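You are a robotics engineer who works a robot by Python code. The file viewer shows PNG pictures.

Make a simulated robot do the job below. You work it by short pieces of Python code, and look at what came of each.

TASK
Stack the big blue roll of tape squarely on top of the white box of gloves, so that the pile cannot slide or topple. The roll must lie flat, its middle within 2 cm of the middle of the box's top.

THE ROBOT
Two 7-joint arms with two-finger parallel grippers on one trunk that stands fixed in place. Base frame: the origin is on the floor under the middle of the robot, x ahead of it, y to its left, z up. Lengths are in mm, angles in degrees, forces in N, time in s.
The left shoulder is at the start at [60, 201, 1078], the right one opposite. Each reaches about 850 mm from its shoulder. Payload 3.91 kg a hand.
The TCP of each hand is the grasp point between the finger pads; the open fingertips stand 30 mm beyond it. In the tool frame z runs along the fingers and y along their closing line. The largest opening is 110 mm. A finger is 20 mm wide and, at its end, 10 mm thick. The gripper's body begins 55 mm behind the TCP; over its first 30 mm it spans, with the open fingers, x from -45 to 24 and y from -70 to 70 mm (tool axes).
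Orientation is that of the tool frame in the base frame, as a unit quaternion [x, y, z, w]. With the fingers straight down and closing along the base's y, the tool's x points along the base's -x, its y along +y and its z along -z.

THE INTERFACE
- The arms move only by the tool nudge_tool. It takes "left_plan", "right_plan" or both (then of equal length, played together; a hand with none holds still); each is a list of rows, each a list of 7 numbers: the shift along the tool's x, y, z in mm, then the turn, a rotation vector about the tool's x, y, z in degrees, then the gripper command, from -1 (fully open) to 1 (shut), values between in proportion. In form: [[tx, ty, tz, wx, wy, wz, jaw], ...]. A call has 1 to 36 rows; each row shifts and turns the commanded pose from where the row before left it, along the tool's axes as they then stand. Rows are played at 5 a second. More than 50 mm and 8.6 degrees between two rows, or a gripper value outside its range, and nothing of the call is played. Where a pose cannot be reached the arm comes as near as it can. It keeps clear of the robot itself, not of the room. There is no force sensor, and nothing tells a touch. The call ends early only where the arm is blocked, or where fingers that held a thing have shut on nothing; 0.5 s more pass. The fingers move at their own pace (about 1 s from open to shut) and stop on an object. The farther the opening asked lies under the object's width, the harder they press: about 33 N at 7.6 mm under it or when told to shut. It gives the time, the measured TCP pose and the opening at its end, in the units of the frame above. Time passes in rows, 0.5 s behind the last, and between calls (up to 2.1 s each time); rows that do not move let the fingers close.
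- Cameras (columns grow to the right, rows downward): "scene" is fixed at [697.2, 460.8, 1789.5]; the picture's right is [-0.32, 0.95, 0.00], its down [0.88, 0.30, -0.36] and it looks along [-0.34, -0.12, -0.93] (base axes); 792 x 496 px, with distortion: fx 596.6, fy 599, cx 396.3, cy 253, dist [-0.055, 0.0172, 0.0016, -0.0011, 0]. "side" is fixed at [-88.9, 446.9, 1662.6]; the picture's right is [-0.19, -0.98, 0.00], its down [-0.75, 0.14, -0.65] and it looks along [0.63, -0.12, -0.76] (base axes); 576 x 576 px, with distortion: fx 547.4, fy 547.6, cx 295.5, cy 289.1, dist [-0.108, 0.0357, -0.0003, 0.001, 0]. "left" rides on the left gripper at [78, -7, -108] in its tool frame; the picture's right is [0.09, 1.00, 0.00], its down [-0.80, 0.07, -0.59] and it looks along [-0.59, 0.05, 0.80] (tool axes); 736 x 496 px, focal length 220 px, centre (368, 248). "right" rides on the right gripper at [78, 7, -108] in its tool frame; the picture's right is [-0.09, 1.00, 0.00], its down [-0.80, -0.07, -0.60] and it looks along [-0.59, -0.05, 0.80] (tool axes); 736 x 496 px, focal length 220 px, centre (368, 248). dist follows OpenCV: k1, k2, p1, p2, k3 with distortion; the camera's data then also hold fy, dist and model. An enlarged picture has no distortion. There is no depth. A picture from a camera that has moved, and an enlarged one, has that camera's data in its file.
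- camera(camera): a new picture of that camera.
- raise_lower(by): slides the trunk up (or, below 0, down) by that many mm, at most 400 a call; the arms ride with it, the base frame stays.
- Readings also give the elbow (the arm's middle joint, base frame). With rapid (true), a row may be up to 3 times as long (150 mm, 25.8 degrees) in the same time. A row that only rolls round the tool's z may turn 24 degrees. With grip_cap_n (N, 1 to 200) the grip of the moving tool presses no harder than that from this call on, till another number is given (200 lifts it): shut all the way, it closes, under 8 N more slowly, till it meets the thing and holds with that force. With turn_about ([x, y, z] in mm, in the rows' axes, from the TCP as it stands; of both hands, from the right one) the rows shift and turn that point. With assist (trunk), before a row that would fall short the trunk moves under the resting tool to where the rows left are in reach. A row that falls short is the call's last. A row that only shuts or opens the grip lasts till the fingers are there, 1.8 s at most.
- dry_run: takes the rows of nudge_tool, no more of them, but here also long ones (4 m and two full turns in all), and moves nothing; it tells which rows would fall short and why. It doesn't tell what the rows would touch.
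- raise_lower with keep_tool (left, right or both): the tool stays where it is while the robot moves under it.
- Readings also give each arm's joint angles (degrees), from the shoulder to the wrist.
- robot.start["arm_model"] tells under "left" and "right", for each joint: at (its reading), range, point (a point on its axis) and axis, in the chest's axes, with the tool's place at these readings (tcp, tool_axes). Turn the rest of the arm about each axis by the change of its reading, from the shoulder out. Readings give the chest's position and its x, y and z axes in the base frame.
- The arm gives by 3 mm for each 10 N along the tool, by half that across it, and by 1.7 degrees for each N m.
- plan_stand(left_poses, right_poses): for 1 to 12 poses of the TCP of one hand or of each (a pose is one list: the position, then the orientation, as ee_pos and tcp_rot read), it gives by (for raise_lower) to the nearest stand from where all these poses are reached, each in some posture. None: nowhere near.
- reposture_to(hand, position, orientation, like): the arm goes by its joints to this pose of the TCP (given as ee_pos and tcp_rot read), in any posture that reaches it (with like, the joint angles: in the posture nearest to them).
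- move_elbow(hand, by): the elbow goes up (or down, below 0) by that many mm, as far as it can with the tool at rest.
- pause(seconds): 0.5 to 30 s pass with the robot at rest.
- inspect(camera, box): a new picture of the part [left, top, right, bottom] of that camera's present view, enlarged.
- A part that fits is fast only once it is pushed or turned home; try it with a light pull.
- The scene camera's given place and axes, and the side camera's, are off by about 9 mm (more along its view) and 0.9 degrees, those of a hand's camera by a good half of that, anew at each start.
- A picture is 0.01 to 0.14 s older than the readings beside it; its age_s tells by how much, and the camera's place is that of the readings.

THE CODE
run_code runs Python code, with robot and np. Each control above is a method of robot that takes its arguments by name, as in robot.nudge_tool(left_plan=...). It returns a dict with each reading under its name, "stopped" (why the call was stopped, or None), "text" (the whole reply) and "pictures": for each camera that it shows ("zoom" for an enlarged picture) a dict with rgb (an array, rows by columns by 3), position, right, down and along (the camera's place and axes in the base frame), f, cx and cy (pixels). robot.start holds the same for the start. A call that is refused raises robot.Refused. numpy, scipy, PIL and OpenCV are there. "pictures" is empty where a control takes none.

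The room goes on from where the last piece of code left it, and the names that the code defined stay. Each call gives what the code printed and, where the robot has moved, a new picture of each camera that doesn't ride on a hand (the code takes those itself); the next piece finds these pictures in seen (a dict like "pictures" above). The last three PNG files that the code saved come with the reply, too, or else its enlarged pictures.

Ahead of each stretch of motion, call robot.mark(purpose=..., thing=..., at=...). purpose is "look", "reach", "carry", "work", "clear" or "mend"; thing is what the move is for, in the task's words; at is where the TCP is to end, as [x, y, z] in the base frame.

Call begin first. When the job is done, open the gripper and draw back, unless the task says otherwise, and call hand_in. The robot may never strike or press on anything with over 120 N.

Request:
begin()

```text
The code runs in /workdir/runs/start0.
time_s: 0.0
left_ee_pos: [329.9, 366.9, 1148.7]
left_tcp_rot: [0.0, 1.0, -0.001, 0.0]
left_width: 109.9
left_joint angles: [3.7, -6.3, -7.9, 99.9, -20.7, 82.5, -9.5]
left_elbow: [21.6, 315.7, 1394.8]
right_ee_pos: [370.7, 73.7, 1146.0]
right_tcp_rot: [-0.001, 1.0, -0.001, -0.001]
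right_width: 110.1
right_joint angles: [-66.3, 34.6, -27.4, 80.8, 0.2, 81.3, 41.2]
right_elbow: [135.4, -131.7, 1400.2]
trunk travel left (down, up): [-522.0, 68.0]
chest position: [1.0, 1.6, 1077.4]
chest axes: [[1.0, 0.0004, -0.0011], [-0.0004, 1.0, -0.0011], [0.0011, 0.0011, 1.0]]
at 0 s; pictures: scene, side
```

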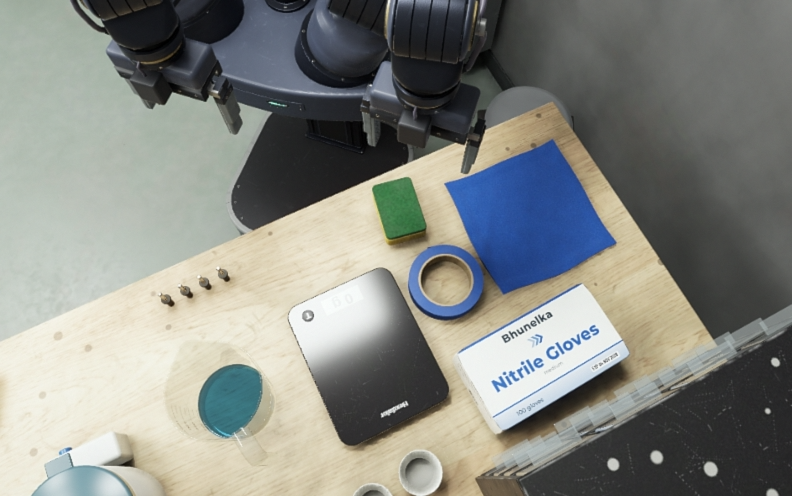

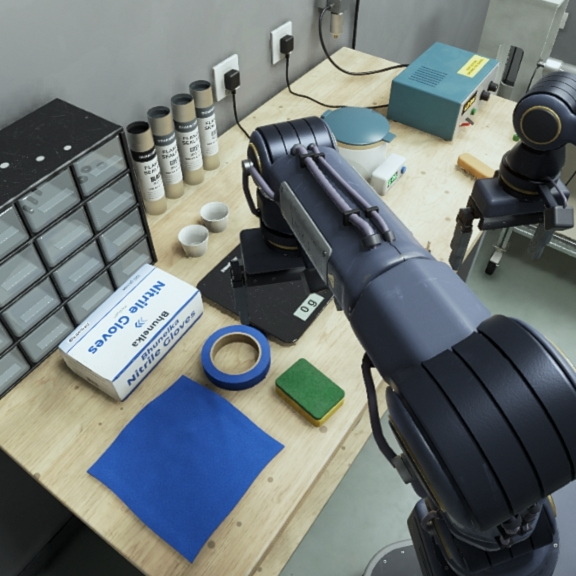

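```python
from PIL import Image
import cv2
print(robot.start.keys())
for k,p in robot.start['pictures'].items():
    print(k,{a:b for a,b in p.items() if a!='rgb'})
z1=robot.inspect(camera='scene',box=[380,215,660,455])['pictures']['zoom']
z2=robot.inspect(camera='side',box=[40,230,300,430])['pictures']['zoom']
l0=robot.camera(camera='left')['pictures']['left']
for n,p in (('z1',z1),('z2',z2),('l0',l0)):
    print(n,p['rgb'].shape,{a:b for a,b in p.items() if a!='rgb'})
    Image.fromarray(p['rgb']).save(n+'.png')
print(robot.start['arm_model']['left'])
```

```text
dict_keys(['stopped', 'text', 'time_s', 'left_ee_pos', 'left_tcp_rot', 'left_width', 'left_joint angles', 'left_elbow', 'right_ee_pos', 'right_tcp_rot', 'right_width', 'right_joint angles', 'right_elbow', 'trunk travel left (down, up)', 'chest position', 'chest axes', 'pictures', 'arm_model'])
scene {'position': array([ 697.2,  460.8, 1789.5]), 'right': array([-0.3214,  0.9469,  0.    ]), 'down': array([ 0.8842,  0.3001, -0.3579]), 'along': array([-0.3389, -0.115 , -0.9338]), 'f': 596.6, 'cx': 396.3, 'cy': 253.0, 'fy': 599.0, 'dist': array([-0.055 ,  0.0172,  0.0016, -0.0011,  0.    ]), 'model': 'radial', 'age_s': 0.077}
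right {'position': array([ 294.3,   79.6, 1254.7]), 'right': array([ 0.0867,  0.9962, -0.0012]), 'down': array([ 0.8015, -0.069 ,  0.5939]), 'along': array([ 0.5916, -0.0524, -0.8045]), 'f': 220.0, 'cx': 368.0, 'cy': 248.0, 'age_s': 0.045}
left {'position': array([ 252. ,  360. , 1255.6]), 'right': array([-0.0884,  0.9961, -0.0016]), 'down': array([0.8021, 0.0721, 0.5929]), 'along': array([ 0.5907,  0.0512, -0.8053]), 'f': 220.0, 'cx': 368.0, 'cy': 248.0, 'age_s': 0.043}
side {'position': array([ -88.9,  446.9, 1662.6]), 'right': array([-0.189, -0.982,  0.   ]), 'down': array([-0.7503,  0.1444, -0.6452]), 'along': array([ 0.6335, -0.1219, -0.764 ]), 'f': 547.4, 'cx': 295.5, 'cy': 289.1, 'fy': 547.6, 'dist': array([-0.108 ,  0.0357, -0.0003,  0.001 ,  0.    ]), 'model': 'radial', 'age_s': 0.077}
z1 (498, 792, 3) {'position': array([ 697.2,  460.8, 1789.5]), 'right': array([-0.3214,  0.9469,  0.    ]), 'down': array([ 0.8842,  0.3001, -0.3579]), 'along': array([-0.3389, -0.115 , -0.9338]), 'f': 1225.5, 'cx': 137.3, 'cy': 78.9, 'age_s': 0.077}
z2 (576, 576, 3) {'position': array([ -88.9,  446.9, 1662.6]), 'right': array([-0.189, -0.982,  0.   ]), 'down': array([-0.7503,  0.1444, -0.6452]), 'along': array([ 0.6335, -0.1219, -0.764 ]), 'f': 1175.5, 'cx': 566.3, 'cy': 196.9, 'age_s': 0.077}
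l0 (496, 736, 3) {'position': array([ 252. ,  360. , 1255.6]), 'right': array([-0.0884,  0.9961, -0.0016]), 'down': array([0.8021, 0.0721, 0.5929]), 'along': array([ 0.5907,  0.0512, -0.8053]), 'f': 220.0, 'cx': 368.0, 'cy': 248.0, 'age_s': 0.043}
{'at': [3.66, -6.26, -7.91, 99.94, -20.65, 82.55, -9.51], 'range': [[-129.0, 129.0], [-84.0, 118.0], [-147.0, 147.0], [2.0, 152.0], [-164.0, 164.0], [-115.0, 115.0], [-172.0, 172.0]], 'point': [[59.0, 145.2, -150.7], [58.8, 200.3, 0.5], [47.7, 234.1, 95.5], [21.7, 312.9, 317.0], [119.3, 329.3, 304.2], [326.8, 364.1, 277.1], [327.0, 364.2, 207.1]], 'axis': [[-0.001, 0.3419, 0.9397], [-0.0635, 0.9378, -0.3413], [0.1099, -0.3333, -0.9364], [-0.1994, 0.9156, -0.3493], [-0.9781, -0.1641, 0.128], [-0.1654, 0.9862, 0.0005], [-0.0016, -0.0008, 1.0]], 'slides': [False, False, False, False, False, False, False], 'tcp': [327.2, 364.3, 72.1], 'tool_axes': [[-1.0, -0.0002, -0.0016], [-0.0002, 1.0, 0.0008], [0.0016, 0.0008, -1.0]]}
at 0 s; pictures: z1.png, z2.png, l0.png
```

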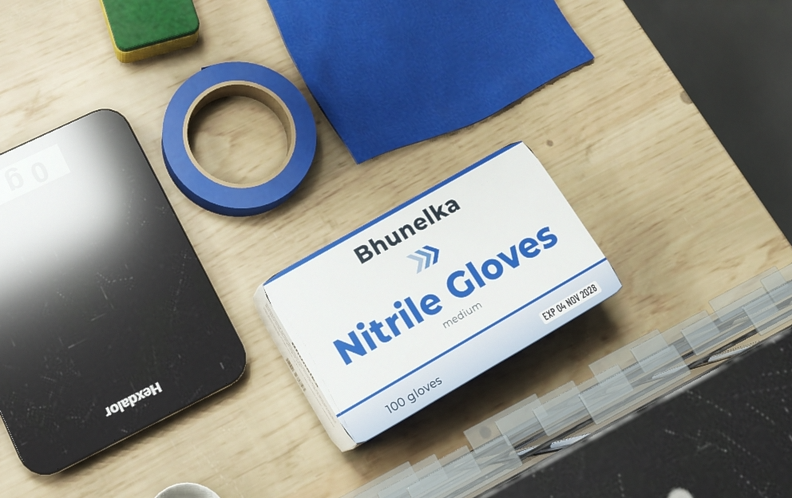

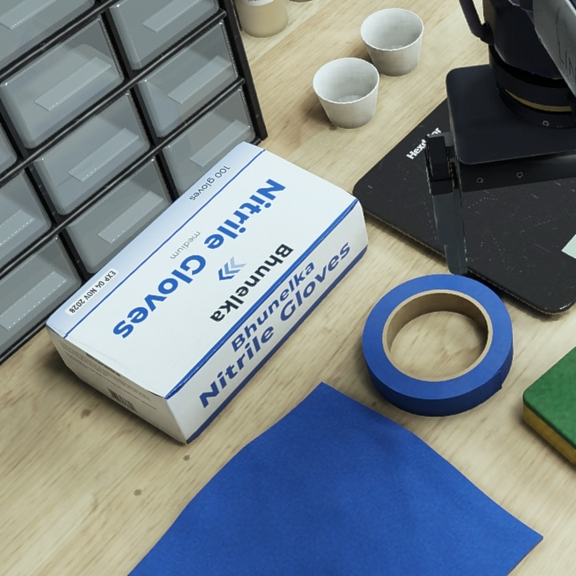

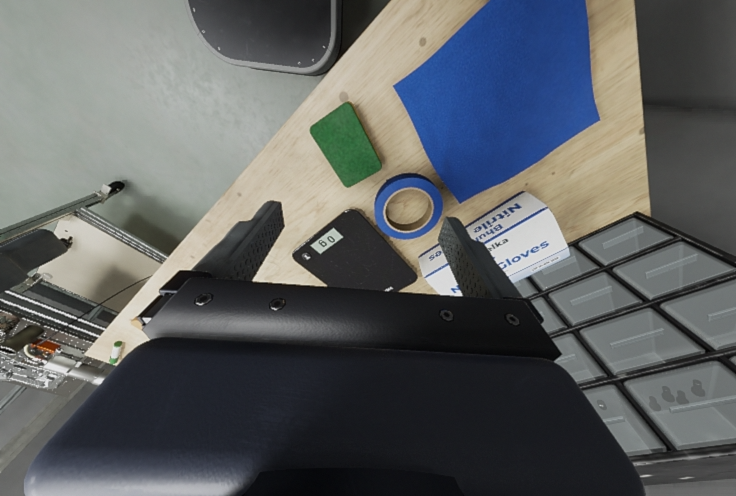

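```python
za=robot.inspect(camera='scene',box=[380,235,512,330])['pictures']['zoom']
zb=robot.inspect(camera='side',box=[187,308,287,408])['pictures']['zoom']
zc=robot.inspect(camera='left',box=[350,160,480,250])['pictures']['zoom']
for n,p in (('za',za),('zb',zb),('zc',zc)):
    print(n,p['rgb'].shape,{a:b for a,b in p.items() if a!='rgb'})
    Image.fromarray(p['rgb']).save(n+'.png')
```

```text
za (498, 792, 3) {'position': array([ 697.2,  460.8, 1789.5]), 'right': array([-0.3214,  0.9469,  0.    ]), 'down': array([ 0.8842,  0.3001, -0.3579]), 'along': array([-0.3389, -0.115 , -0.9338]), 'f': 3132.6, 'cx': 134.0, 'cy': 94.3, 'age_s': 0.077}
zb (576, 576, 3) {'position': array([ -88.9,  446.9, 1662.6]), 'right': array([-0.189, -0.982,  0.   ]), 'down': array([-0.7503,  0.1444, -0.6452]), 'along': array([ 0.6335, -0.1219, -0.764 ]), 'f': 3118.2, 'cx': 624.3, 'cy': -107.9, 'age_s': 0.077}
zc (496, 736, 3) {'position': array([ 252. ,  360. , 1255.6]), 'right': array([-0.0884,  0.9961, -0.0016]), 'down': array([0.8021, 0.0721, 0.5929]), 'along': array([ 0.5907,  0.0512, -0.8053]), 'f': 1212.6, 'cx': 109.0, 'cy': 485.0, 'age_s': 0.043}
at 0 s; pictures: za.png, zb.png, zc.png
```

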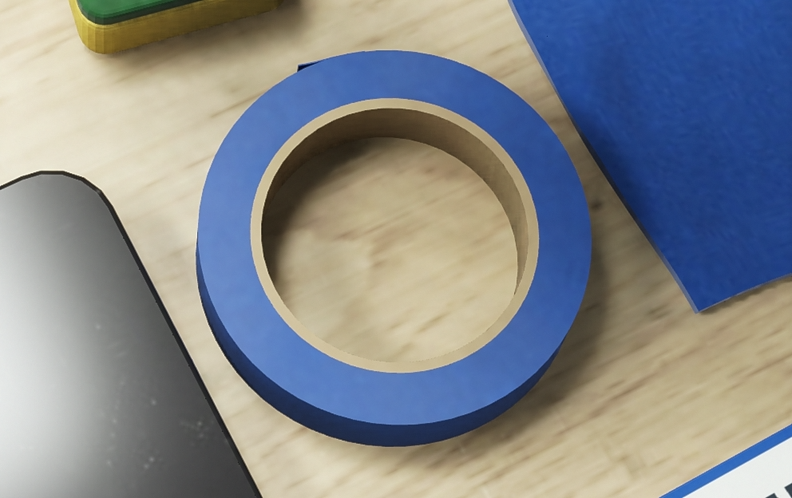

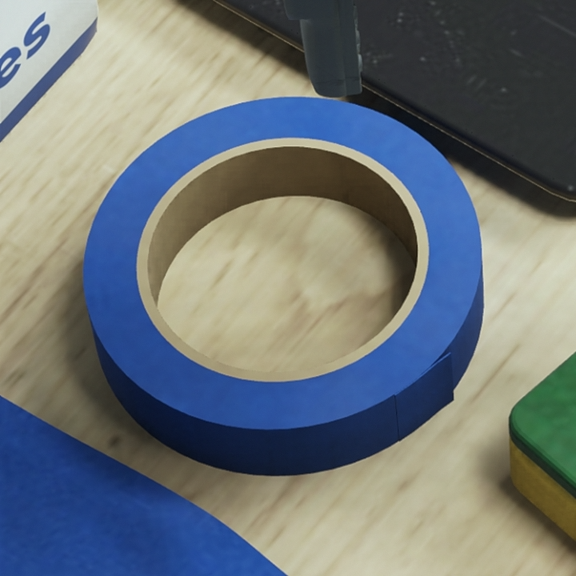

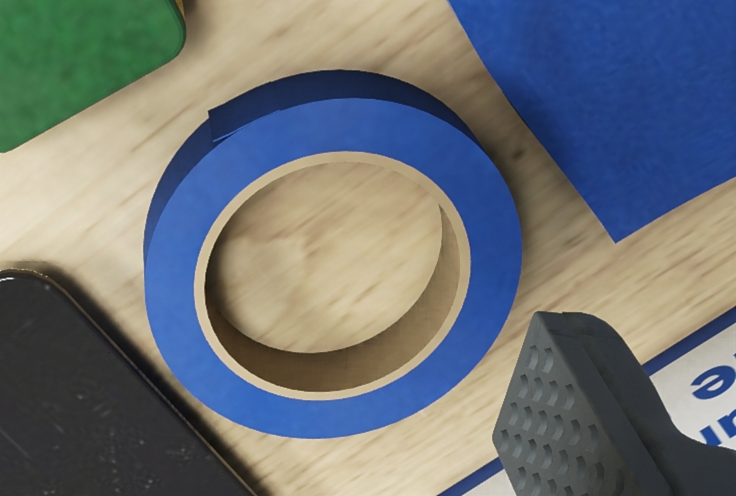

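```python
zd=robot.inspect(camera='scene',box=[440,275,650,440])['pictures']['zoom']
ze=robot.inspect(camera='side',box=[50,250,210,410])['pictures']['zoom']
zf=robot.inspect(camera='left',box=[400,175,600,310])['pictures']['zoom']
for n,p in (('zd',zd),('ze',ze),('zf',zf)):
    print(n,p['rgb'].shape,{a:b for a,b in p.items() if a in('f','cx','cy')})
    Image.fromarray(p['rgb']).save(n+'.png')
def ray(p,u,v):
    if 'dist' in p:
        K=np.array([[p['f'],0,p['cx']],[0,p['fy'],p['cy']],[0,0,1.]])
        x,y=cv2.undistortPoints(np.array([[[u,v]]],float),K,np.array(p['dist']))[0,0]
    else:
        x,y=(u-p['cx'])/p['f'],(v-p['cy'])/p['f']
    d=x*np.array(p['right'])+y*np.array(p['down'])+np.array(p['along'])
    return np.array(p['position'],float),d/np.linalg.norm(d)
def tri(*obs):
    A=np.zeros((3,3));b=np.zeros(3);rs=[ray(*o) for o in obs]
    for o,d in rs:
        M=np.eye(3)-np.outer(d,d);A+=M;b+=M@o
    X=np.linalg.solve(A,b)
    return X.round(1),[round(float(np.linalg.norm(np.cross(X-o,d))),1) for o,d in rs]
def onz(p,u,v,z):
    o,d=ray(p,u,v);return o+d*(z-o[2])/d[2]
print(tri((za,395,236),(zb,283,259),(zc,332,276)))
print('cloth corner',tri((za,697,312),(z2,322,382),(zc,617,242)))
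```

```text
zd (498, 792, 3) {'f': 1782.6, 'cx': -54.2, 'cy': -65.6}
ze (576, 576, 3) {'f': 1891.8, 'cx': 872.4, 'cy': 142.2}
zf (496, 736, 3) {'f': 808.4, 'cx': -117.0, 'cy': 268.2}
(array([404.8, 442.9, 932.3]), [2.8, 6.4, 4.6])
cloth corner (array([393.4, 532. , 913.3]), [3.0, 6.0, 5.7])
at 0 s; pictures: zd.png, ze.png, zf.png
```

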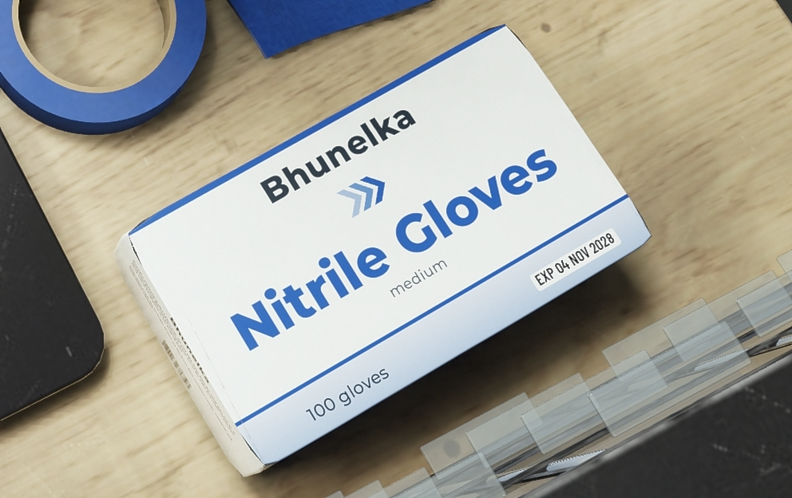

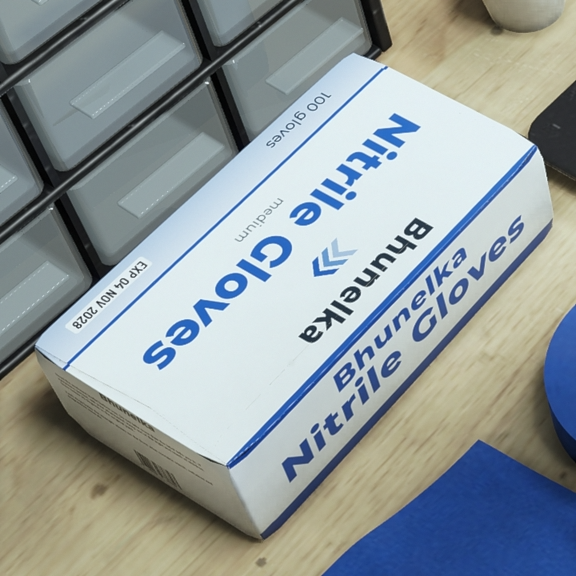

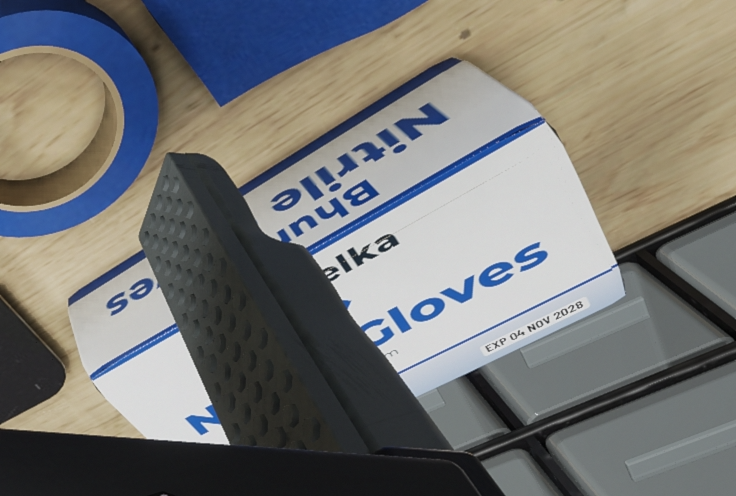

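```python
zg=robot.inspect(camera='scene',box=[340,80,640,300])['pictures']['zoom']
zh=robot.inspect(camera='side',box=[60,240,396,576])['pictures']['zoom']
zi=robot.inspect(camera='left',box=[240,0,660,290])['pictures']['zoom']
for n,p in (('zg',zg),('zh',zh),('zi',zi)):
    im=Image.fromarray(p['rgb']); im.resize((im.width*2,im.height*2),Image.LANCZOS).save(n+'.png')
for n,o in dict(A=[(zd,130,233),(ze,537,146),(zf,92,377)],B=[(zd,506,25),(ze,229,466),(zf,543,118)],C=[(zd,651,236),(ze,35,346),(zf,625,294)],D=[(zd,265,466),(ze,354,54)],Bb=[(ze,263,540),(zf,458,58)],Ab=[(ze,552,226),(zf,68,300)],knot=[(zd,545,28),(ze,262,562),(zf,466,34)]).items():
    print(n,tri(*o))
```

```text
A (array([514.1, 489. , 971.1]), [1.6, 5.5, 5.0])
B (array([362.3, 630.1, 971.3]), [4.2, 4.1, 7.0])
C (array([440.8, 715.5, 971. ]), [3.9, 4.2, 7.0])
D (array([592.2, 577.1, 968.3]), [2.6, 2.6])
Bb (array([372.1, 640.1, 891.5]), [1.0, 1.0])
Ab (array([545. , 497.9, 871.3]), [2.1, 2.1])
knot (array([345.4, 639.2, 917.6]), [24.6, 5.7, 19.7])
at 0 s; pictures: zg.png, zh.png, zi.png
```

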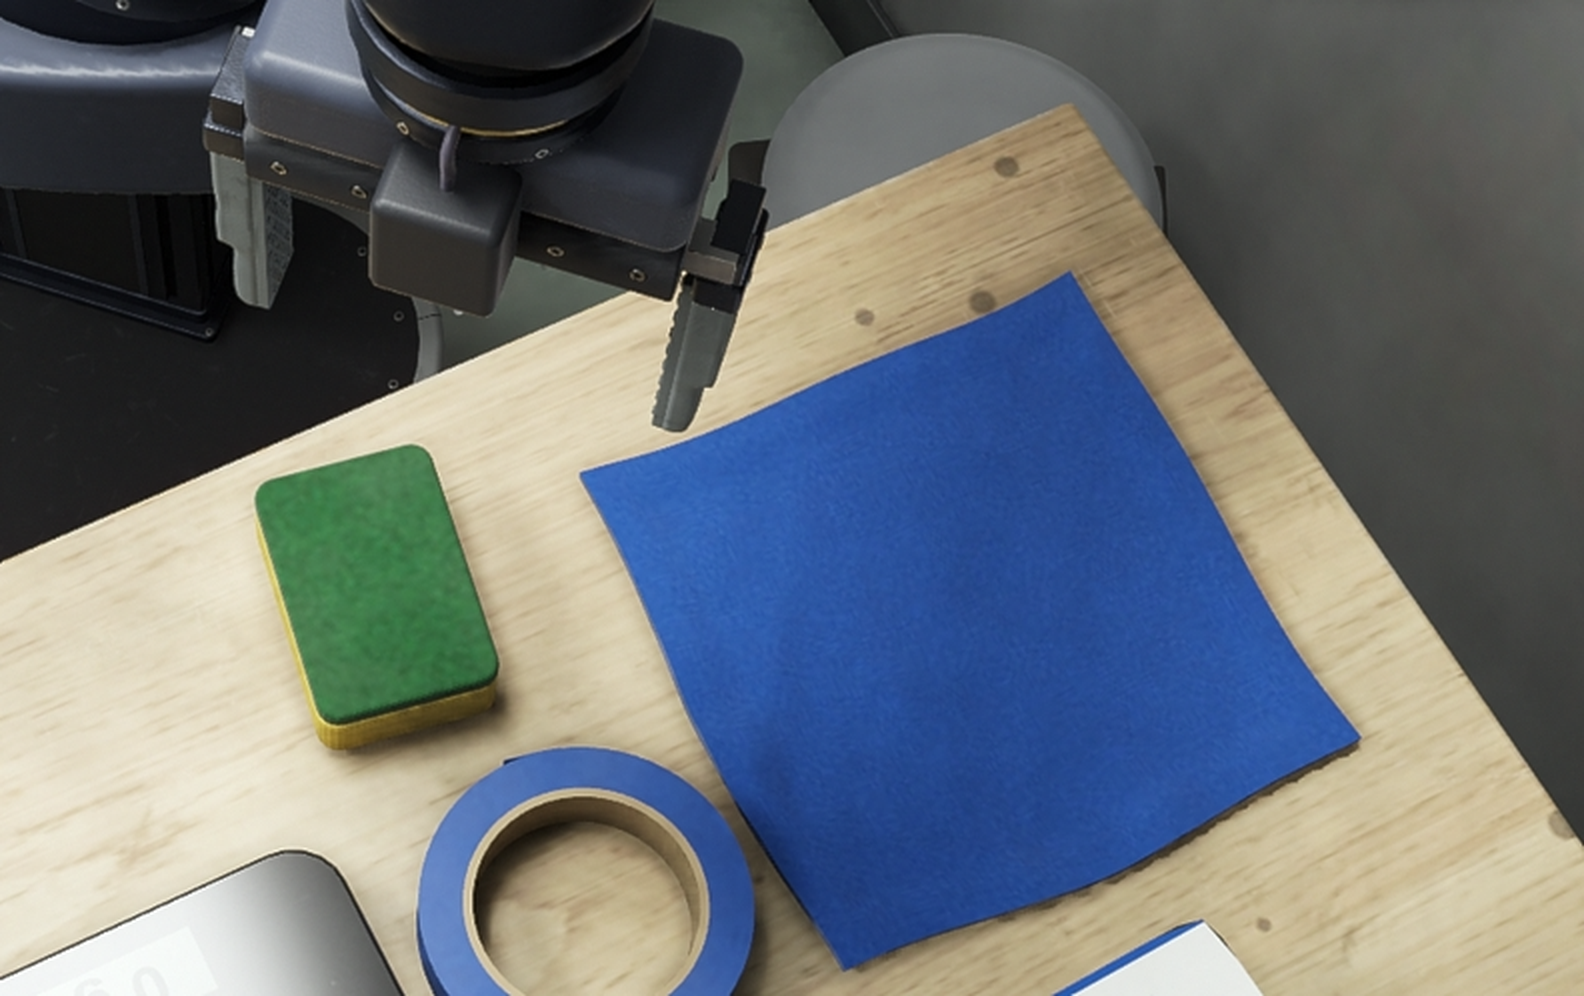

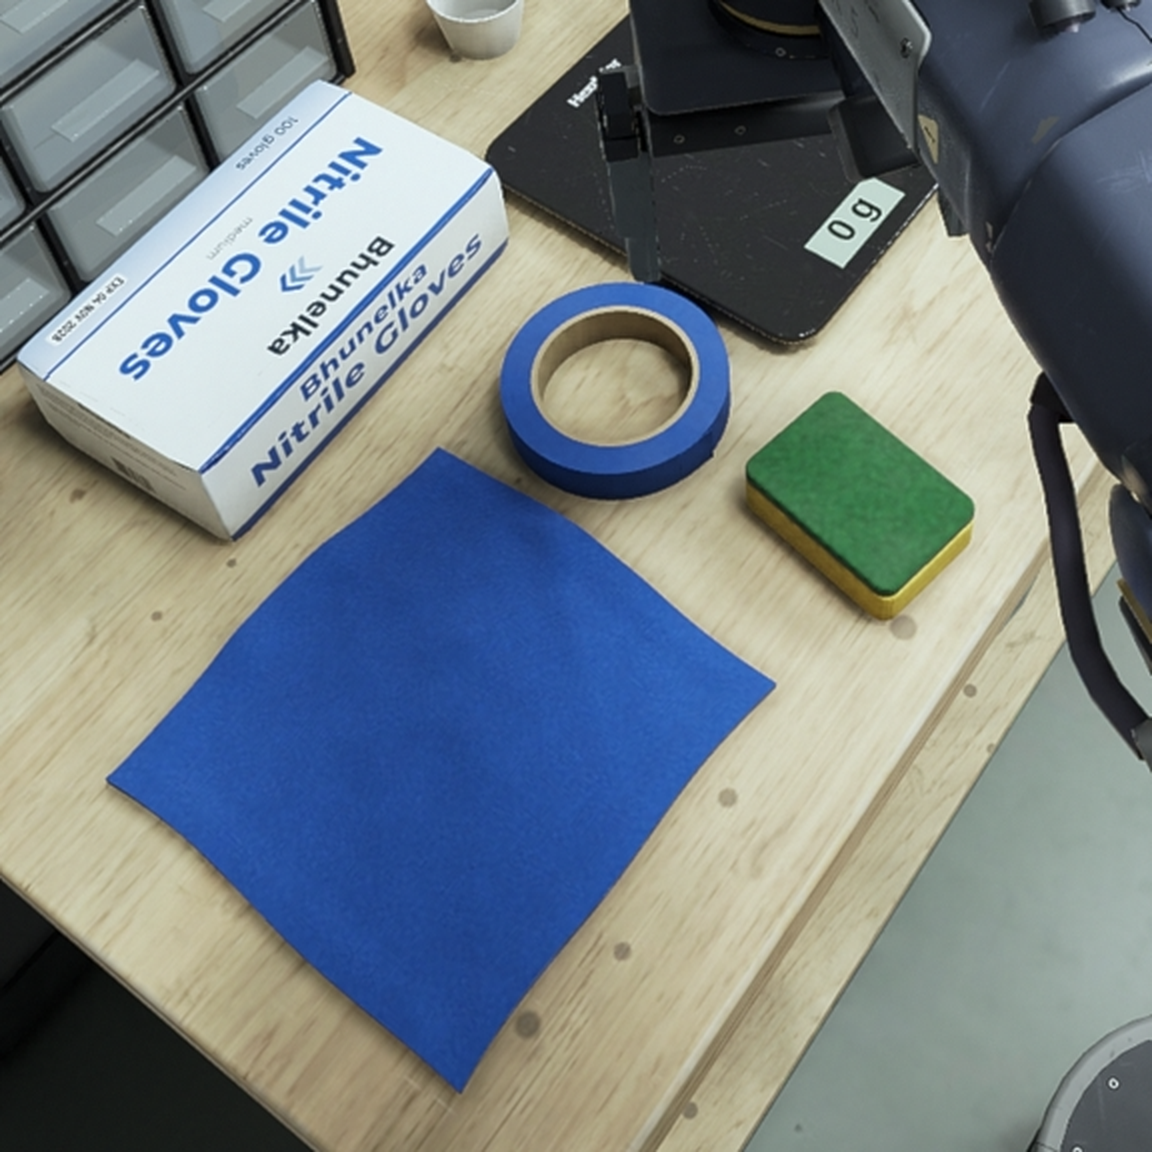

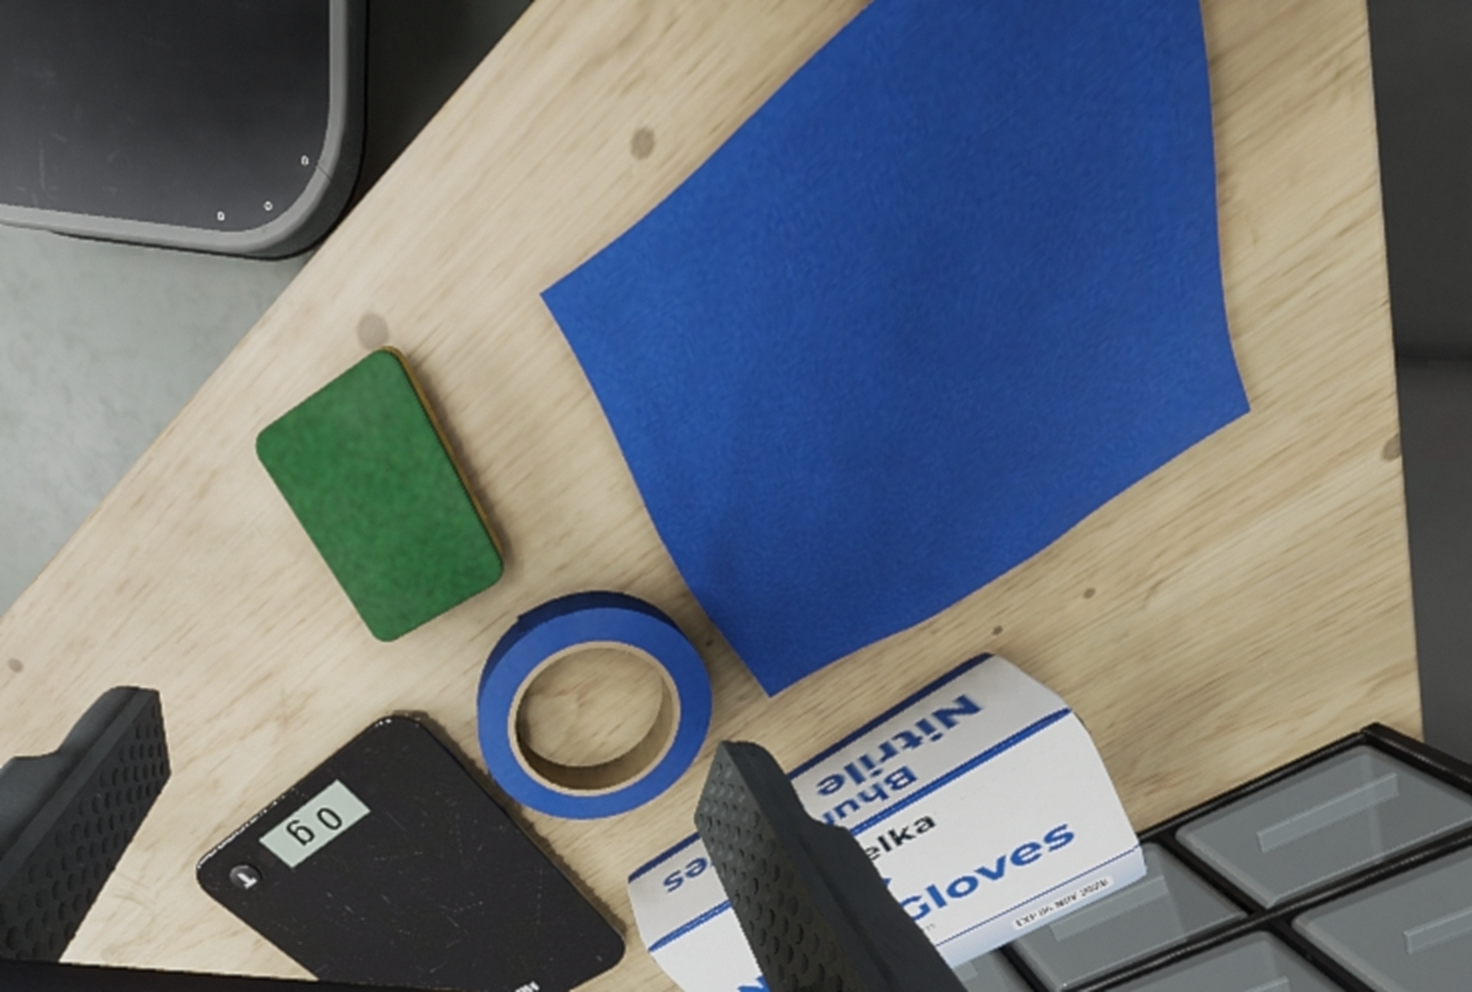

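```python
from scipy.optimize import least_squares
from scipy.spatial.transform import Rotation as Rot
r0=robot.camera(camera='right')['pictures']['right']
zr=robot.inspect(camera='right',box=[480,100,736,330])['pictures']['zoom']
zs=robot.inspect(camera='side',box=[0,80,240,420])['pictures']['zoom']
zt=robot.inspect(camera='scene',box=[460,280,792,496])['pictures']['zoom']
for n,p in (('zr',zr),('zs',zs),('zt',zt)):
    im=Image.fromarray(p['rgb']); im.resize((im.width*2,im.height*2),Image.LANCZOS).save(n+'.png')
for p in (z1,za,zd,zg,zt): p['cam']='scene'
for p in (z2,zb,ze,zh,zs): p['cam']='side'
for p in (l0,zc,zf,zi): p['cam']='left'
for p in (r0,zr): p['cam']='right'
```

```text
at 0 s; pictures: zr.png, zs.png, zt.png
```

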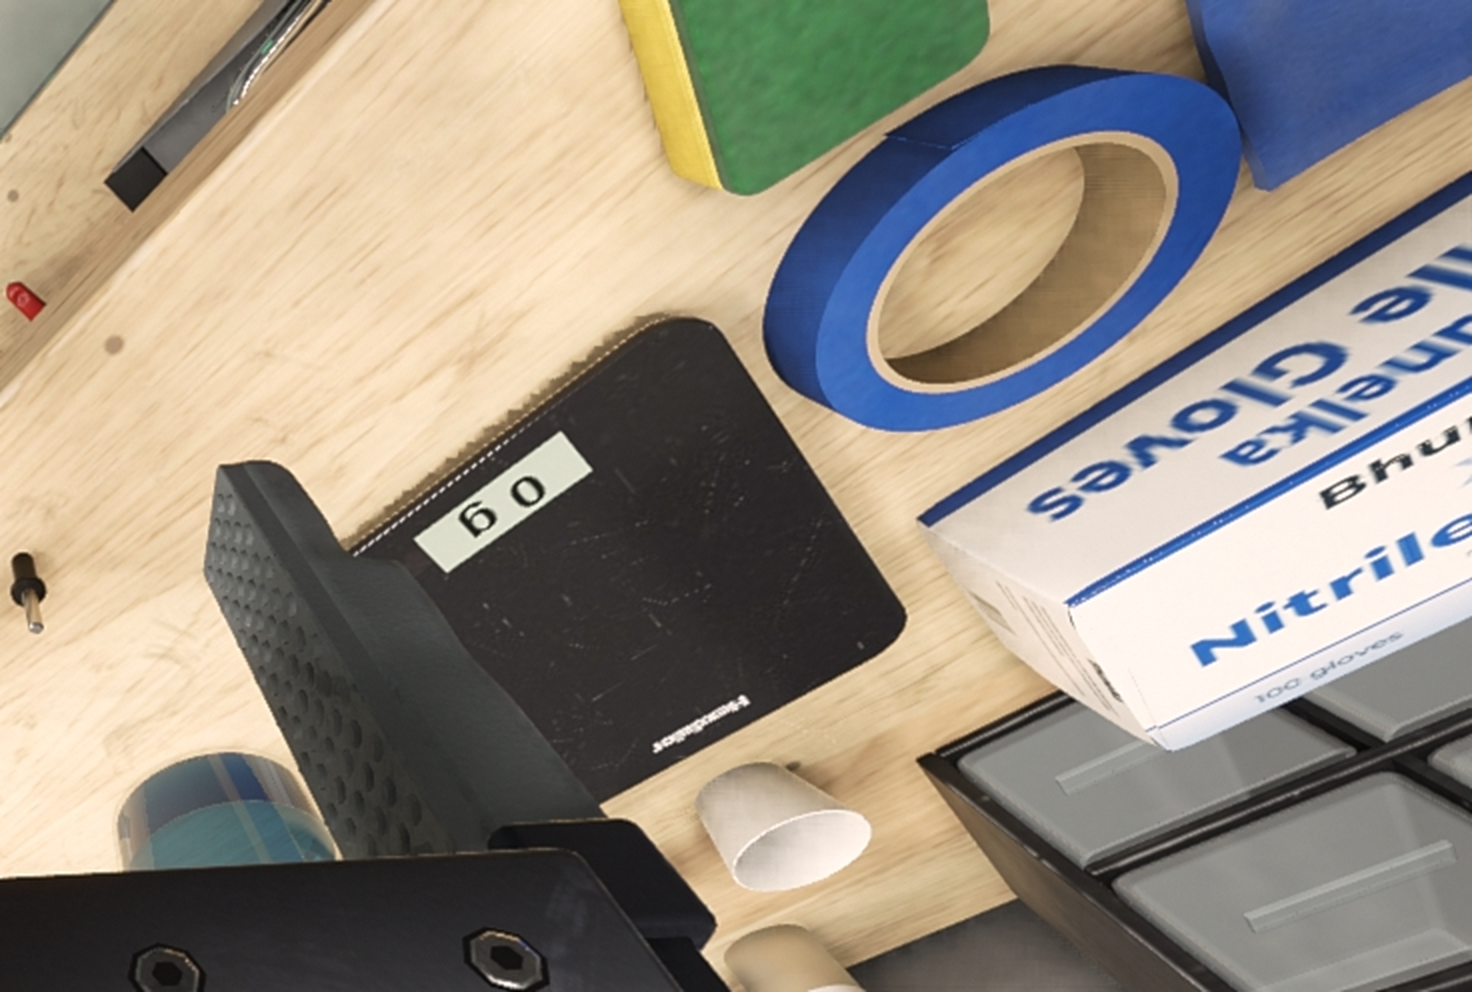

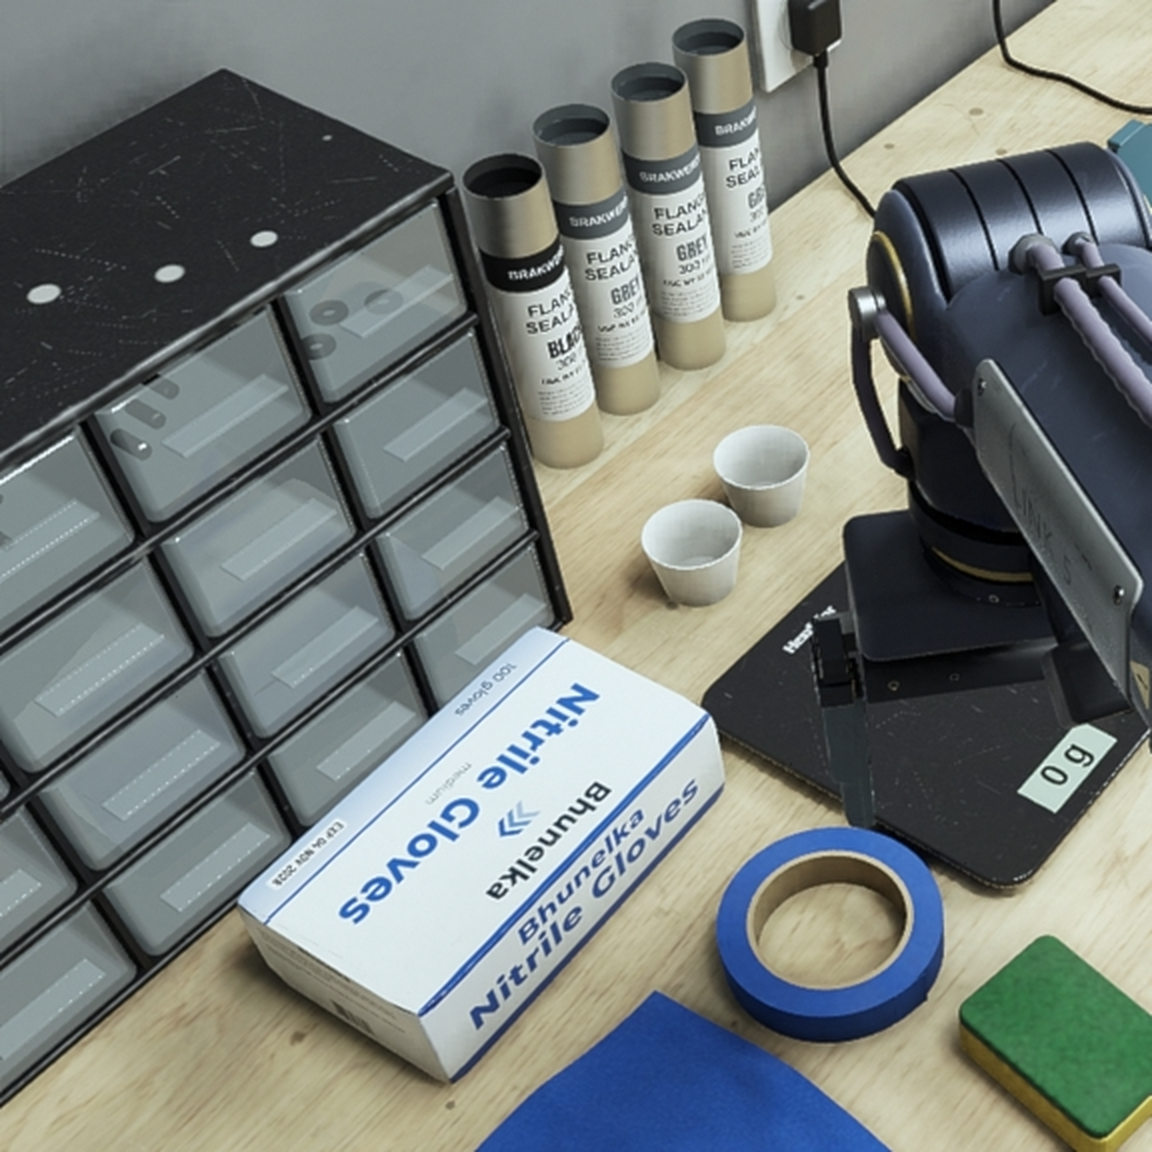

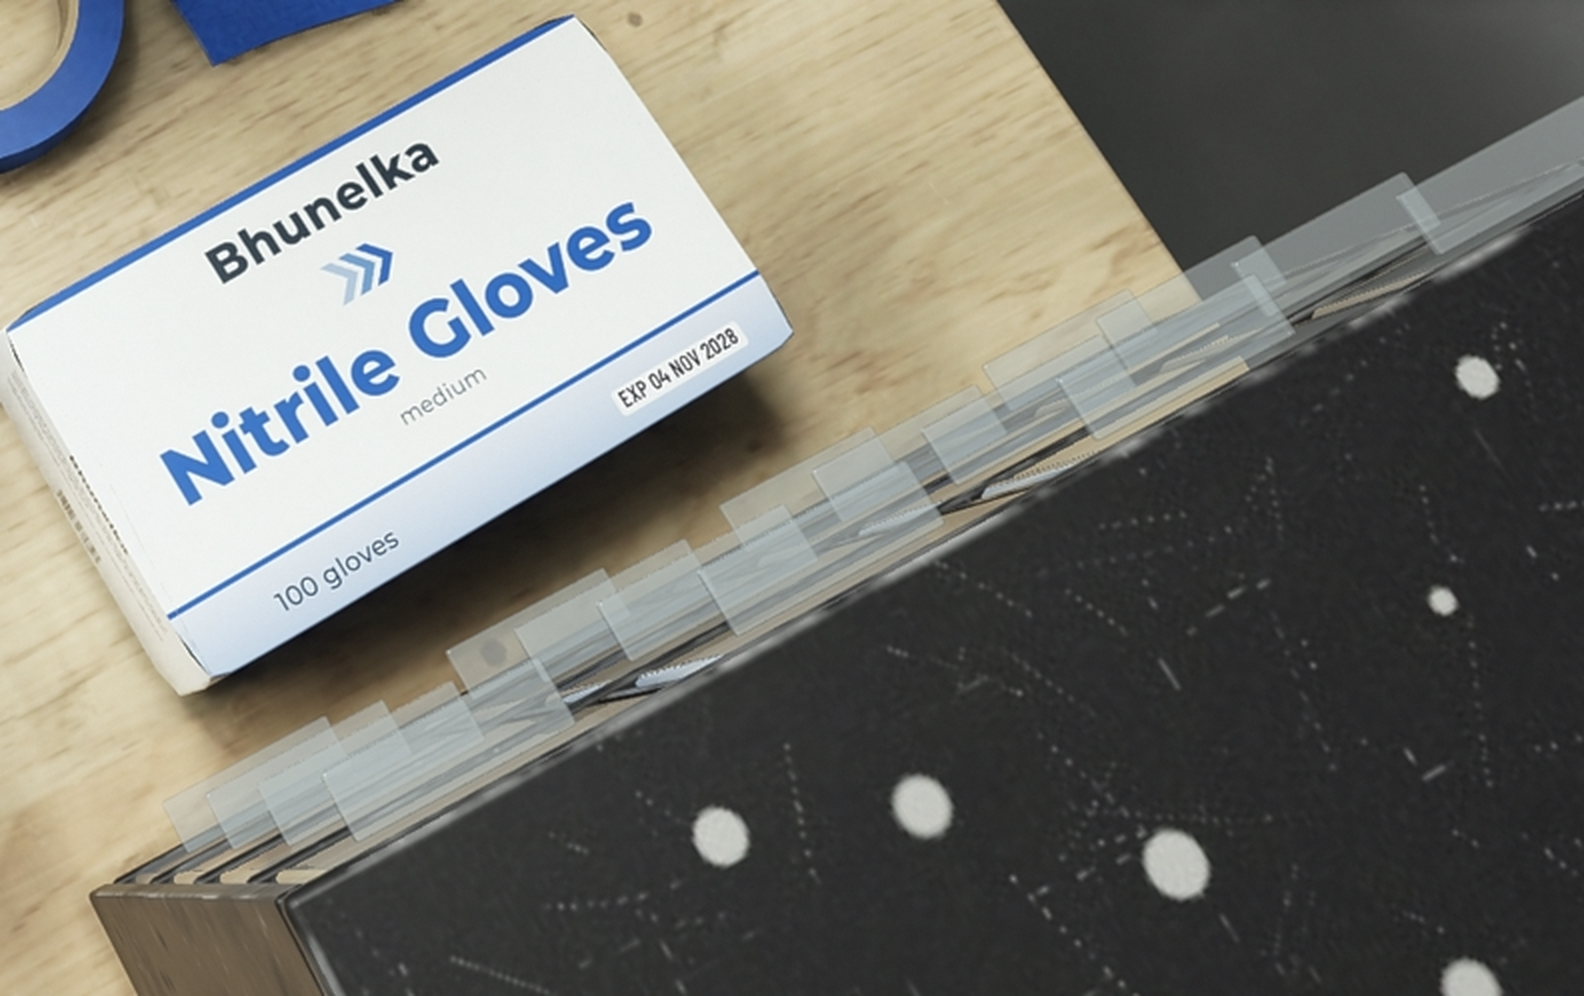

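```python
def H(p,u,v): return (p,u/2,v/2)
P=dict(
A=[(zd,130,233),(ze,537,146),(zf,92,377),H(zr,1068,606)],
B=[(zd,506,25),(ze,229,466),(zf,543,120)],
C=[(zd,651,236),(ze,35,346),(zf,625,294)],
D=[(zd,265,466),(ze,354,54),H(zr,1168,750)],
L1=[(zd,627,195),(ze,65,369),(zf,617,265)],
L2=[(zd,236,425),(ze,387,66),H(zr,1153,729)],
Bb=[(ze,263,540),(zf,458,58)],
Ab=[(ze,552,226),(zf,68,300),H(zr,918,519)],
c1=[(za,697,312),H(zh,439,447),(zc,617,242),H(zr,1269,190)],
c2=[H(zg,582,473),H(zh,776,684),H(zi,541,294)],
c3=[H(zg,1361,738),H(zh,106,778),H(zi,1250,409)],
c4=[H(zg,1071,271),H(zh,460,1092)],
k1=[H(zg,1264,924),H(zh,157,616),H(zi,1089,593)],
k2=[H(zh,231,563),H(zi,997,630)],
k3=[H(zh,728,797),H(zi,642,144)],
k4=[H(zg,865,317),H(zh,622,951)],
k5=[H(zg,982,301),H(zh,527,1024)],
k6=[H(zh,903,628),H(zi,372,329)],
k7=[H(zi,15,665),H(zr,114,345)],
d1=[H(zi,338,780),H(zr,562,432),H(zh,841,268)],
d2=[H(zi,371,814),H(zr,594,468),H(zh,804,244)],
d3=[H(zi,259,835),H(zr,414,538),H(zh,906,194)],
d4=[H(zi,292,867),H(zr,446,573)],
cabT=[H(zs,450,175),H(zt,286,900)],
cabB=[H(zs,571,620),H(zt,92,895),H(zr,918,760)],
s1=[H(zs,263,239),H(zt,721,837)],
s2=[H(zs,170,273),H(zt,922,805)],
s3=[H(zs,43,293),H(zt,1176,864)],
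)
cams=['scene','side','left','right']
sig=dict(scene=(6,0.55),side=(6,0.55),left=(3,0.3),right=(3,0.3))
def corr(p,c):
    R=np.array([p['right'],p['down'],p['along']],float).T
    U,_,Vt=np.linalg.svd(R);R=U@Vt
    return np.array(p['position'])+R@c[:3], R@Rot.from_rotvec(np.radians(c[3:])).as_matrix()
def proj(p,c,X):
    o,R=corr(p,c);x=(np.asarray(X)-o)@R
    return np.stack([p['f']*x[...,0]/x[...,2]+p['cx'],p['f']*x[...,1]/x[...,2]+p['cy']],-1)
def BA(P):
    names=list(P)
    x0=np.concatenate([np.zeros(24),[900.]]+[tri(*P[n])[0] for n in names])
    def res(x):
        r=[]
        C={c:x[6*i:6*i+6] for i,c in enumerate(cams)}
        for c in cams:
            s=sig[c];r+=list(C[c]/np.array([s[0],s[0],s[0]*1.5,s[1],s[1],s[1]]))
        for i,n in enumerate(names):
            X=x[25+3*i:28+3*i]
            for p,u,v in P[n]: r+=list((proj(p,C[p['cam']],X)-[u,v])/1.0)
            if n[0]=='k': r.append((X[2]-x[24])/0.3)
        return np.array(r)
    s=least_squares(res,x0,loss='soft_l1',f_scale=2)
    x=s.x
    return {c:x[6*i:6*i+6] for i,c in enumerate(cams)},x[24],{n:x[25+3*i:28+3*i] for i,n in enumerate(names)},s
CC,zt_,XX,s=BA(P)
np.set_printoptions(precision=2,suppress=True)
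print(CC,zt_,np.sqrt(np.mean(s.fun**2)),np.abs(s.fun).max())
cov=np.linalg.inv(s.jac.T@s.jac);print(np.sqrt(np.diag(cov))[24:28])
for n in XX: print(n,XX[n])
def cray(p,u,v):
    o,R=corr(p,CC[p['cam']]);d=R@np.array([(u-p['cx'])/p['f'],(v-p['cy'])/p['f'],1]);return o,d/np.linalg.norm(d)
def conz(p,u,v,z):
    o,d=cray(p,u,v);return o+d*(z-o[2])/d[2]
```

```text
{'scene': array([-5.85,  3.7 ,  5.81, -0.52,  0.28, -0.05]), 'side': array([ 2.21, -2.52, -7.43,  0.31,  0.29, -0.14]), 'left': array([ 0.69,  1.91, -2.73, -0.06,  0.01, -0.32]), 'right': array([ 0.69, -2.86,  1.62, -0.02, -0.11, -0.02])} 902.8198065208884 0.48681982199395774 1.729314816686042
[5.02 3.63 3.2  4.47]
A [523.15 488.54 967.76]
B [368.91 630.66 967.7 ]
C [447.25 716.37 968.5 ]
D [602.35 574.64 967.62]
L1 [431.98 702.19 968.76]
L2 [589.4  558.1  969.13]
Bb [367.43 630.7  906.97]
Ab [523.56 488.49 905.08]
c1 [400.83 532.27 907.55]
c2 [249.09 391.26 907.31]
c3 [260.15 681.91 908.08]
c4 [108.04 541.03 907.24]
k1 [336.88 665.09 902.84]
k2 [358.21 631.88 902.8 ]
k3 [204.41 419.87 902.8 ]
k4 [149.54 472.93 902.82]
k5 [128.81 513.2  902.84]
k6 [266.36 327.97 902.83]
k7 [421.71 153.54 902.82]
d1 [462.26 317.44 921.07]
d2 [479.38 334.36 922.23]
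d3 [503.67 273.43 921.38]
d4 [522.46 290.82 921.18]
cabT [ 667.3   565.77 1203.45]
cabB [667.98 565.92 903.93]
s1 [ 627.55  645.89 1205.79]
s2 [ 608.43  683.26 1206.28]
s3 [ 603.17  734.01 1206.42]
at 0 s; pictures: none, as the robot has not moved
```

```python
def inner_blue(p,seed):
    rgb=p['rgb'].astype(int)
    m=((rgb[...,2]-rgb[...,0])>30).astype(np.uint8)
    n,lab=cv2.connectedComponents(1-m,connectivity=4)
    reg=(lab==lab[seed[1],seed[0]]).astype(np.uint8)
    c=max(cv2.findContours(reg,cv2.RETR_EXTERNAL,cv2.CHAIN_APPROX_NONE)[0],key=len)[:,0,:]
    return c[::5].astype(float)
def circ(pts):
    A=np.c_[2*pts[:,:2],np.ones(len(pts))];b=(pts[:,:2]**2).sum(1)
    s=np.linalg.lstsq(A,b,rcond=None)[0];r=np.sqrt(s[2]+s[0]**2+s[1]**2)
    return s[:2],round(r,2),round(np.std(np.linalg.norm(pts[:,:2]-s[:2],axis=1)),2)
V=[(za,(395,250)),(zb,(283,280)),(zc,(332,260)),(zr,(490,130))]
cs=[inner_blue(p,s_) for p,s_ in V]
for z in (924,927,930):
    print(z,[circ(np.array([conz(p,u,v,z) for u,v in c])) for (p,_),c in zip(V,cs)])
c0=circ(np.array([conz(zc,u,v,927) for u,v in cs[2]]))[0]
def draw(p,c,rings,name):
    im=p['rgb'].copy();t=np.linspace(0,2*np.pi,90)
    for r,z in rings:
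        X=np.c_[c[0]+r*np.cos(t),c[1]+r*np.sin(t),np.full(90,z)]
        for u,v in proj(p,CC[p['cam']],X): cv2.circle(im,(int(round(u)),int(round(v))),1,(255,0,0),-1)
    Image.fromarray(im).save(name)
for u,v in ((198,235),(591,235),(395,50),(395,425),(262,235),(528,235)): print(np.linalg.norm(conz(za,u,v,927)[:2]-c0))
print('tab',conz(zb,396,394,927),conz(zb,451,352,927))
for p,n in ((za,'a'),(zb,'b'),(zc,'c')): draw(p,c0,[(57,927),(57,903),(38,927),(38,903)],n+'.png')
```

```text
924 [(array([411.93, 441.61]), np.float64(41.48), np.float64(0.08)), (array([416.25, 442.  ]), np.float64(41.47), np.float64(0.09)), (array([415.41, 442.4 ]), np.float64(41.81), np.float64(0.09)), (array([414.99, 446.08]), np.float64(41.88), np.float64(0.19))]
927 [(array([412.94, 441.66]), np.float64(41.34), np.float64(0.08)), (array([414.21, 442.02]), np.float64(41.31), np.float64(0.09)), (array([413.94, 441.67]), np.float64(41.43), np.float64(0.09)), (array([413.87, 442.73]), np.float64(41.5), np.float64(0.19))]
930 [(array([413.95, 441.71]), np.float64(41.19), np.float64(0.08)), (array([412.16, 442.03]), np.float64(41.14), np.float64(0.09)), (array([412.48, 440.94]), np.float64(41.06), np.float64(0.09)), (array([412.75, 439.38]), np.float64(41.12), np.float64(0.18))]
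55.979160538483015
56.81193861768181
57.286319870734424
55.6799112401087
37.62165666783319
38.72180726426702
tab [363.11 416.84 927.  ] [373.63 399.87 927.  ]
at 0 s; pictures: a.png, b.png, c.png
```

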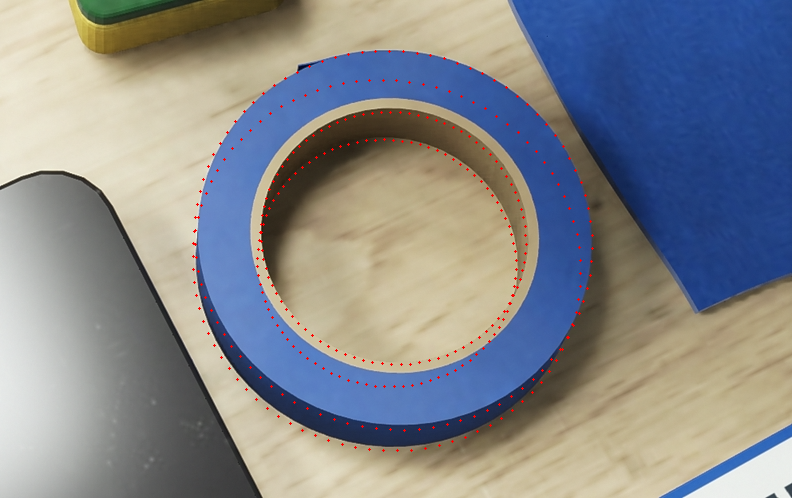

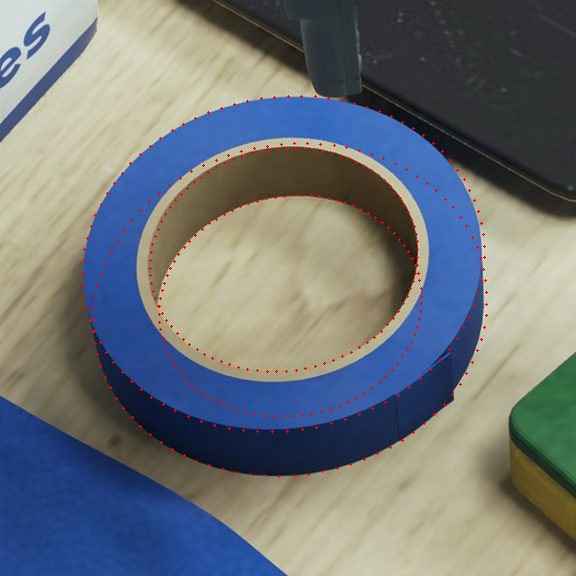

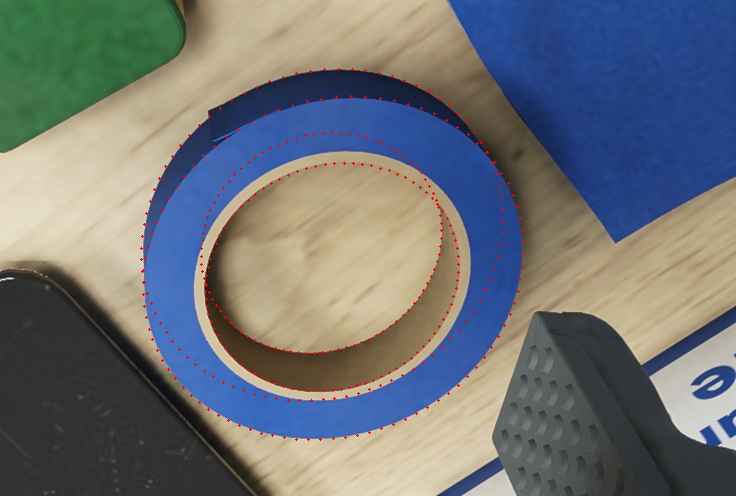

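```python
roll=np.array([413.7,441.9]); boxc=np.mean([XX[k] for k in 'ABCD'],0);print(boxc)
print('sponge',[conz(zg,u/2,v/2,933) for u,v in ((330,722),(497,675),(256,490))])
print('scale',[conz(za,u,v,921) for u,v in ((40,172),(75,175),(105,195),(260,497))])
print('handle',[conz(zt,u/2,v/2,1165) for u,v in ((322,775),(455,685),(697,570),(910,462))])
for ang in (240,245,250,255):
    d=np.array([np.cos(np.radians(ang)),np.sin(np.radians(ang))]);print(ang,roll+d*47.3,roll+d*80,roll+d*88)
st=robot.start
def pose(s): return np.array(s['left_ee_pos'],float),Rot.from_quat(s['left_tcp_rot'])
p0,R0=pose(st)
for y in (55,-55):
  for x in (10,0,-10):
    X=p0+R0.apply([x,y,30]);print(x,y,proj(zi,CC['left'],X)*2,proj(zi,np.zeros(6),X)*2,proj(zg,CC['scene'],X)*2,proj(zb,CC['side'],X))
Rdown=Rot.from_quat([0,1,0,0])
def Ryaw(a): return Rot.from_euler('z',a,degrees=True)*Rdown
def jaw(w): return float(np.clip(1-2*w/110,-1,1))
def rows(p,R,wps):
    out=[]
    for q,Q,j in wps:
        q=np.array(q,float)
        out.append([float(a) for a in (*R.inv().apply(q-p),*np.degrees((R.inv()*Q).as_rotvec()),j)]);p,R=q,Q
    return out
ang=250;d=np.array([np.cos(np.radians(ang)),np.sin(np.radians(ang))]);Rg=Ryaw(ang-270)
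g=roll+d*47.3;pl=boxc[:2]+d*47.3
print(robot.dry_run(left_plan=rows(p0,R0,[([*g,1000],Rg,0),([*g,938],Rg,0),([*g,1035],Rg,0),([*pl,1035],Rg,0),([*pl,1003],Rg,0),([*pl,1080],Rg,0)]))['text'])
```

```text
[485.42 602.55 967.89]
sponge [array([380.87, 339.77, 933.  ]), array([345.84, 388.57, 933.  ]), array([305.76, 286.33, 933.  ])]
scale [array([426.33, 338.56, 921.  ]), array([423.92, 348.49, 921.  ]), array([426.92, 358.74, 921.  ]), array([497.38, 428.73, 921.  ])]
handle [array([ 637.79,  574.02, 1165.  ]), array([ 609.98,  597.24, 1165.  ]), array([ 568.3 ,  643.05, 1165.  ]), array([ 529.05,  684.25, 1165.  ])]
240 [390.05 400.94] [373.7  372.62] [369.7  365.69]
245 [393.71 399.03] [379.89 369.4 ] [376.51 362.14]
250 [397.52 397.45] [386.34 366.72] [383.6  359.21]
255 [401.46 396.21] [392.99 364.63] [390.92 356.9 ]
10 55 [721.57 732.46] [729.04 739.08] [671.65 373.81] [357.92 105.13]
0 55 [707.56 773.84] [714.75 780.97] [661.58 403.65] [351.78  69.44]
-10 55 [694.54 812.32] [701.47 819.87] [651.41 433.76] [345.76  34.41]
10 -55 [184.12 685.93] [181.85 695.06] [302.28 263.58] [845.3   30.86]
0 -55 [189.92 730.61] [188.04 740.22] [290.74 292.48] [834.88  -3.45]
-10 -55 [195.29 772.04] [193.77 782.04] [279.11 321.64] [824.65 -37.15]
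every row is in reach
at 0 s; pictures: scene, side
```

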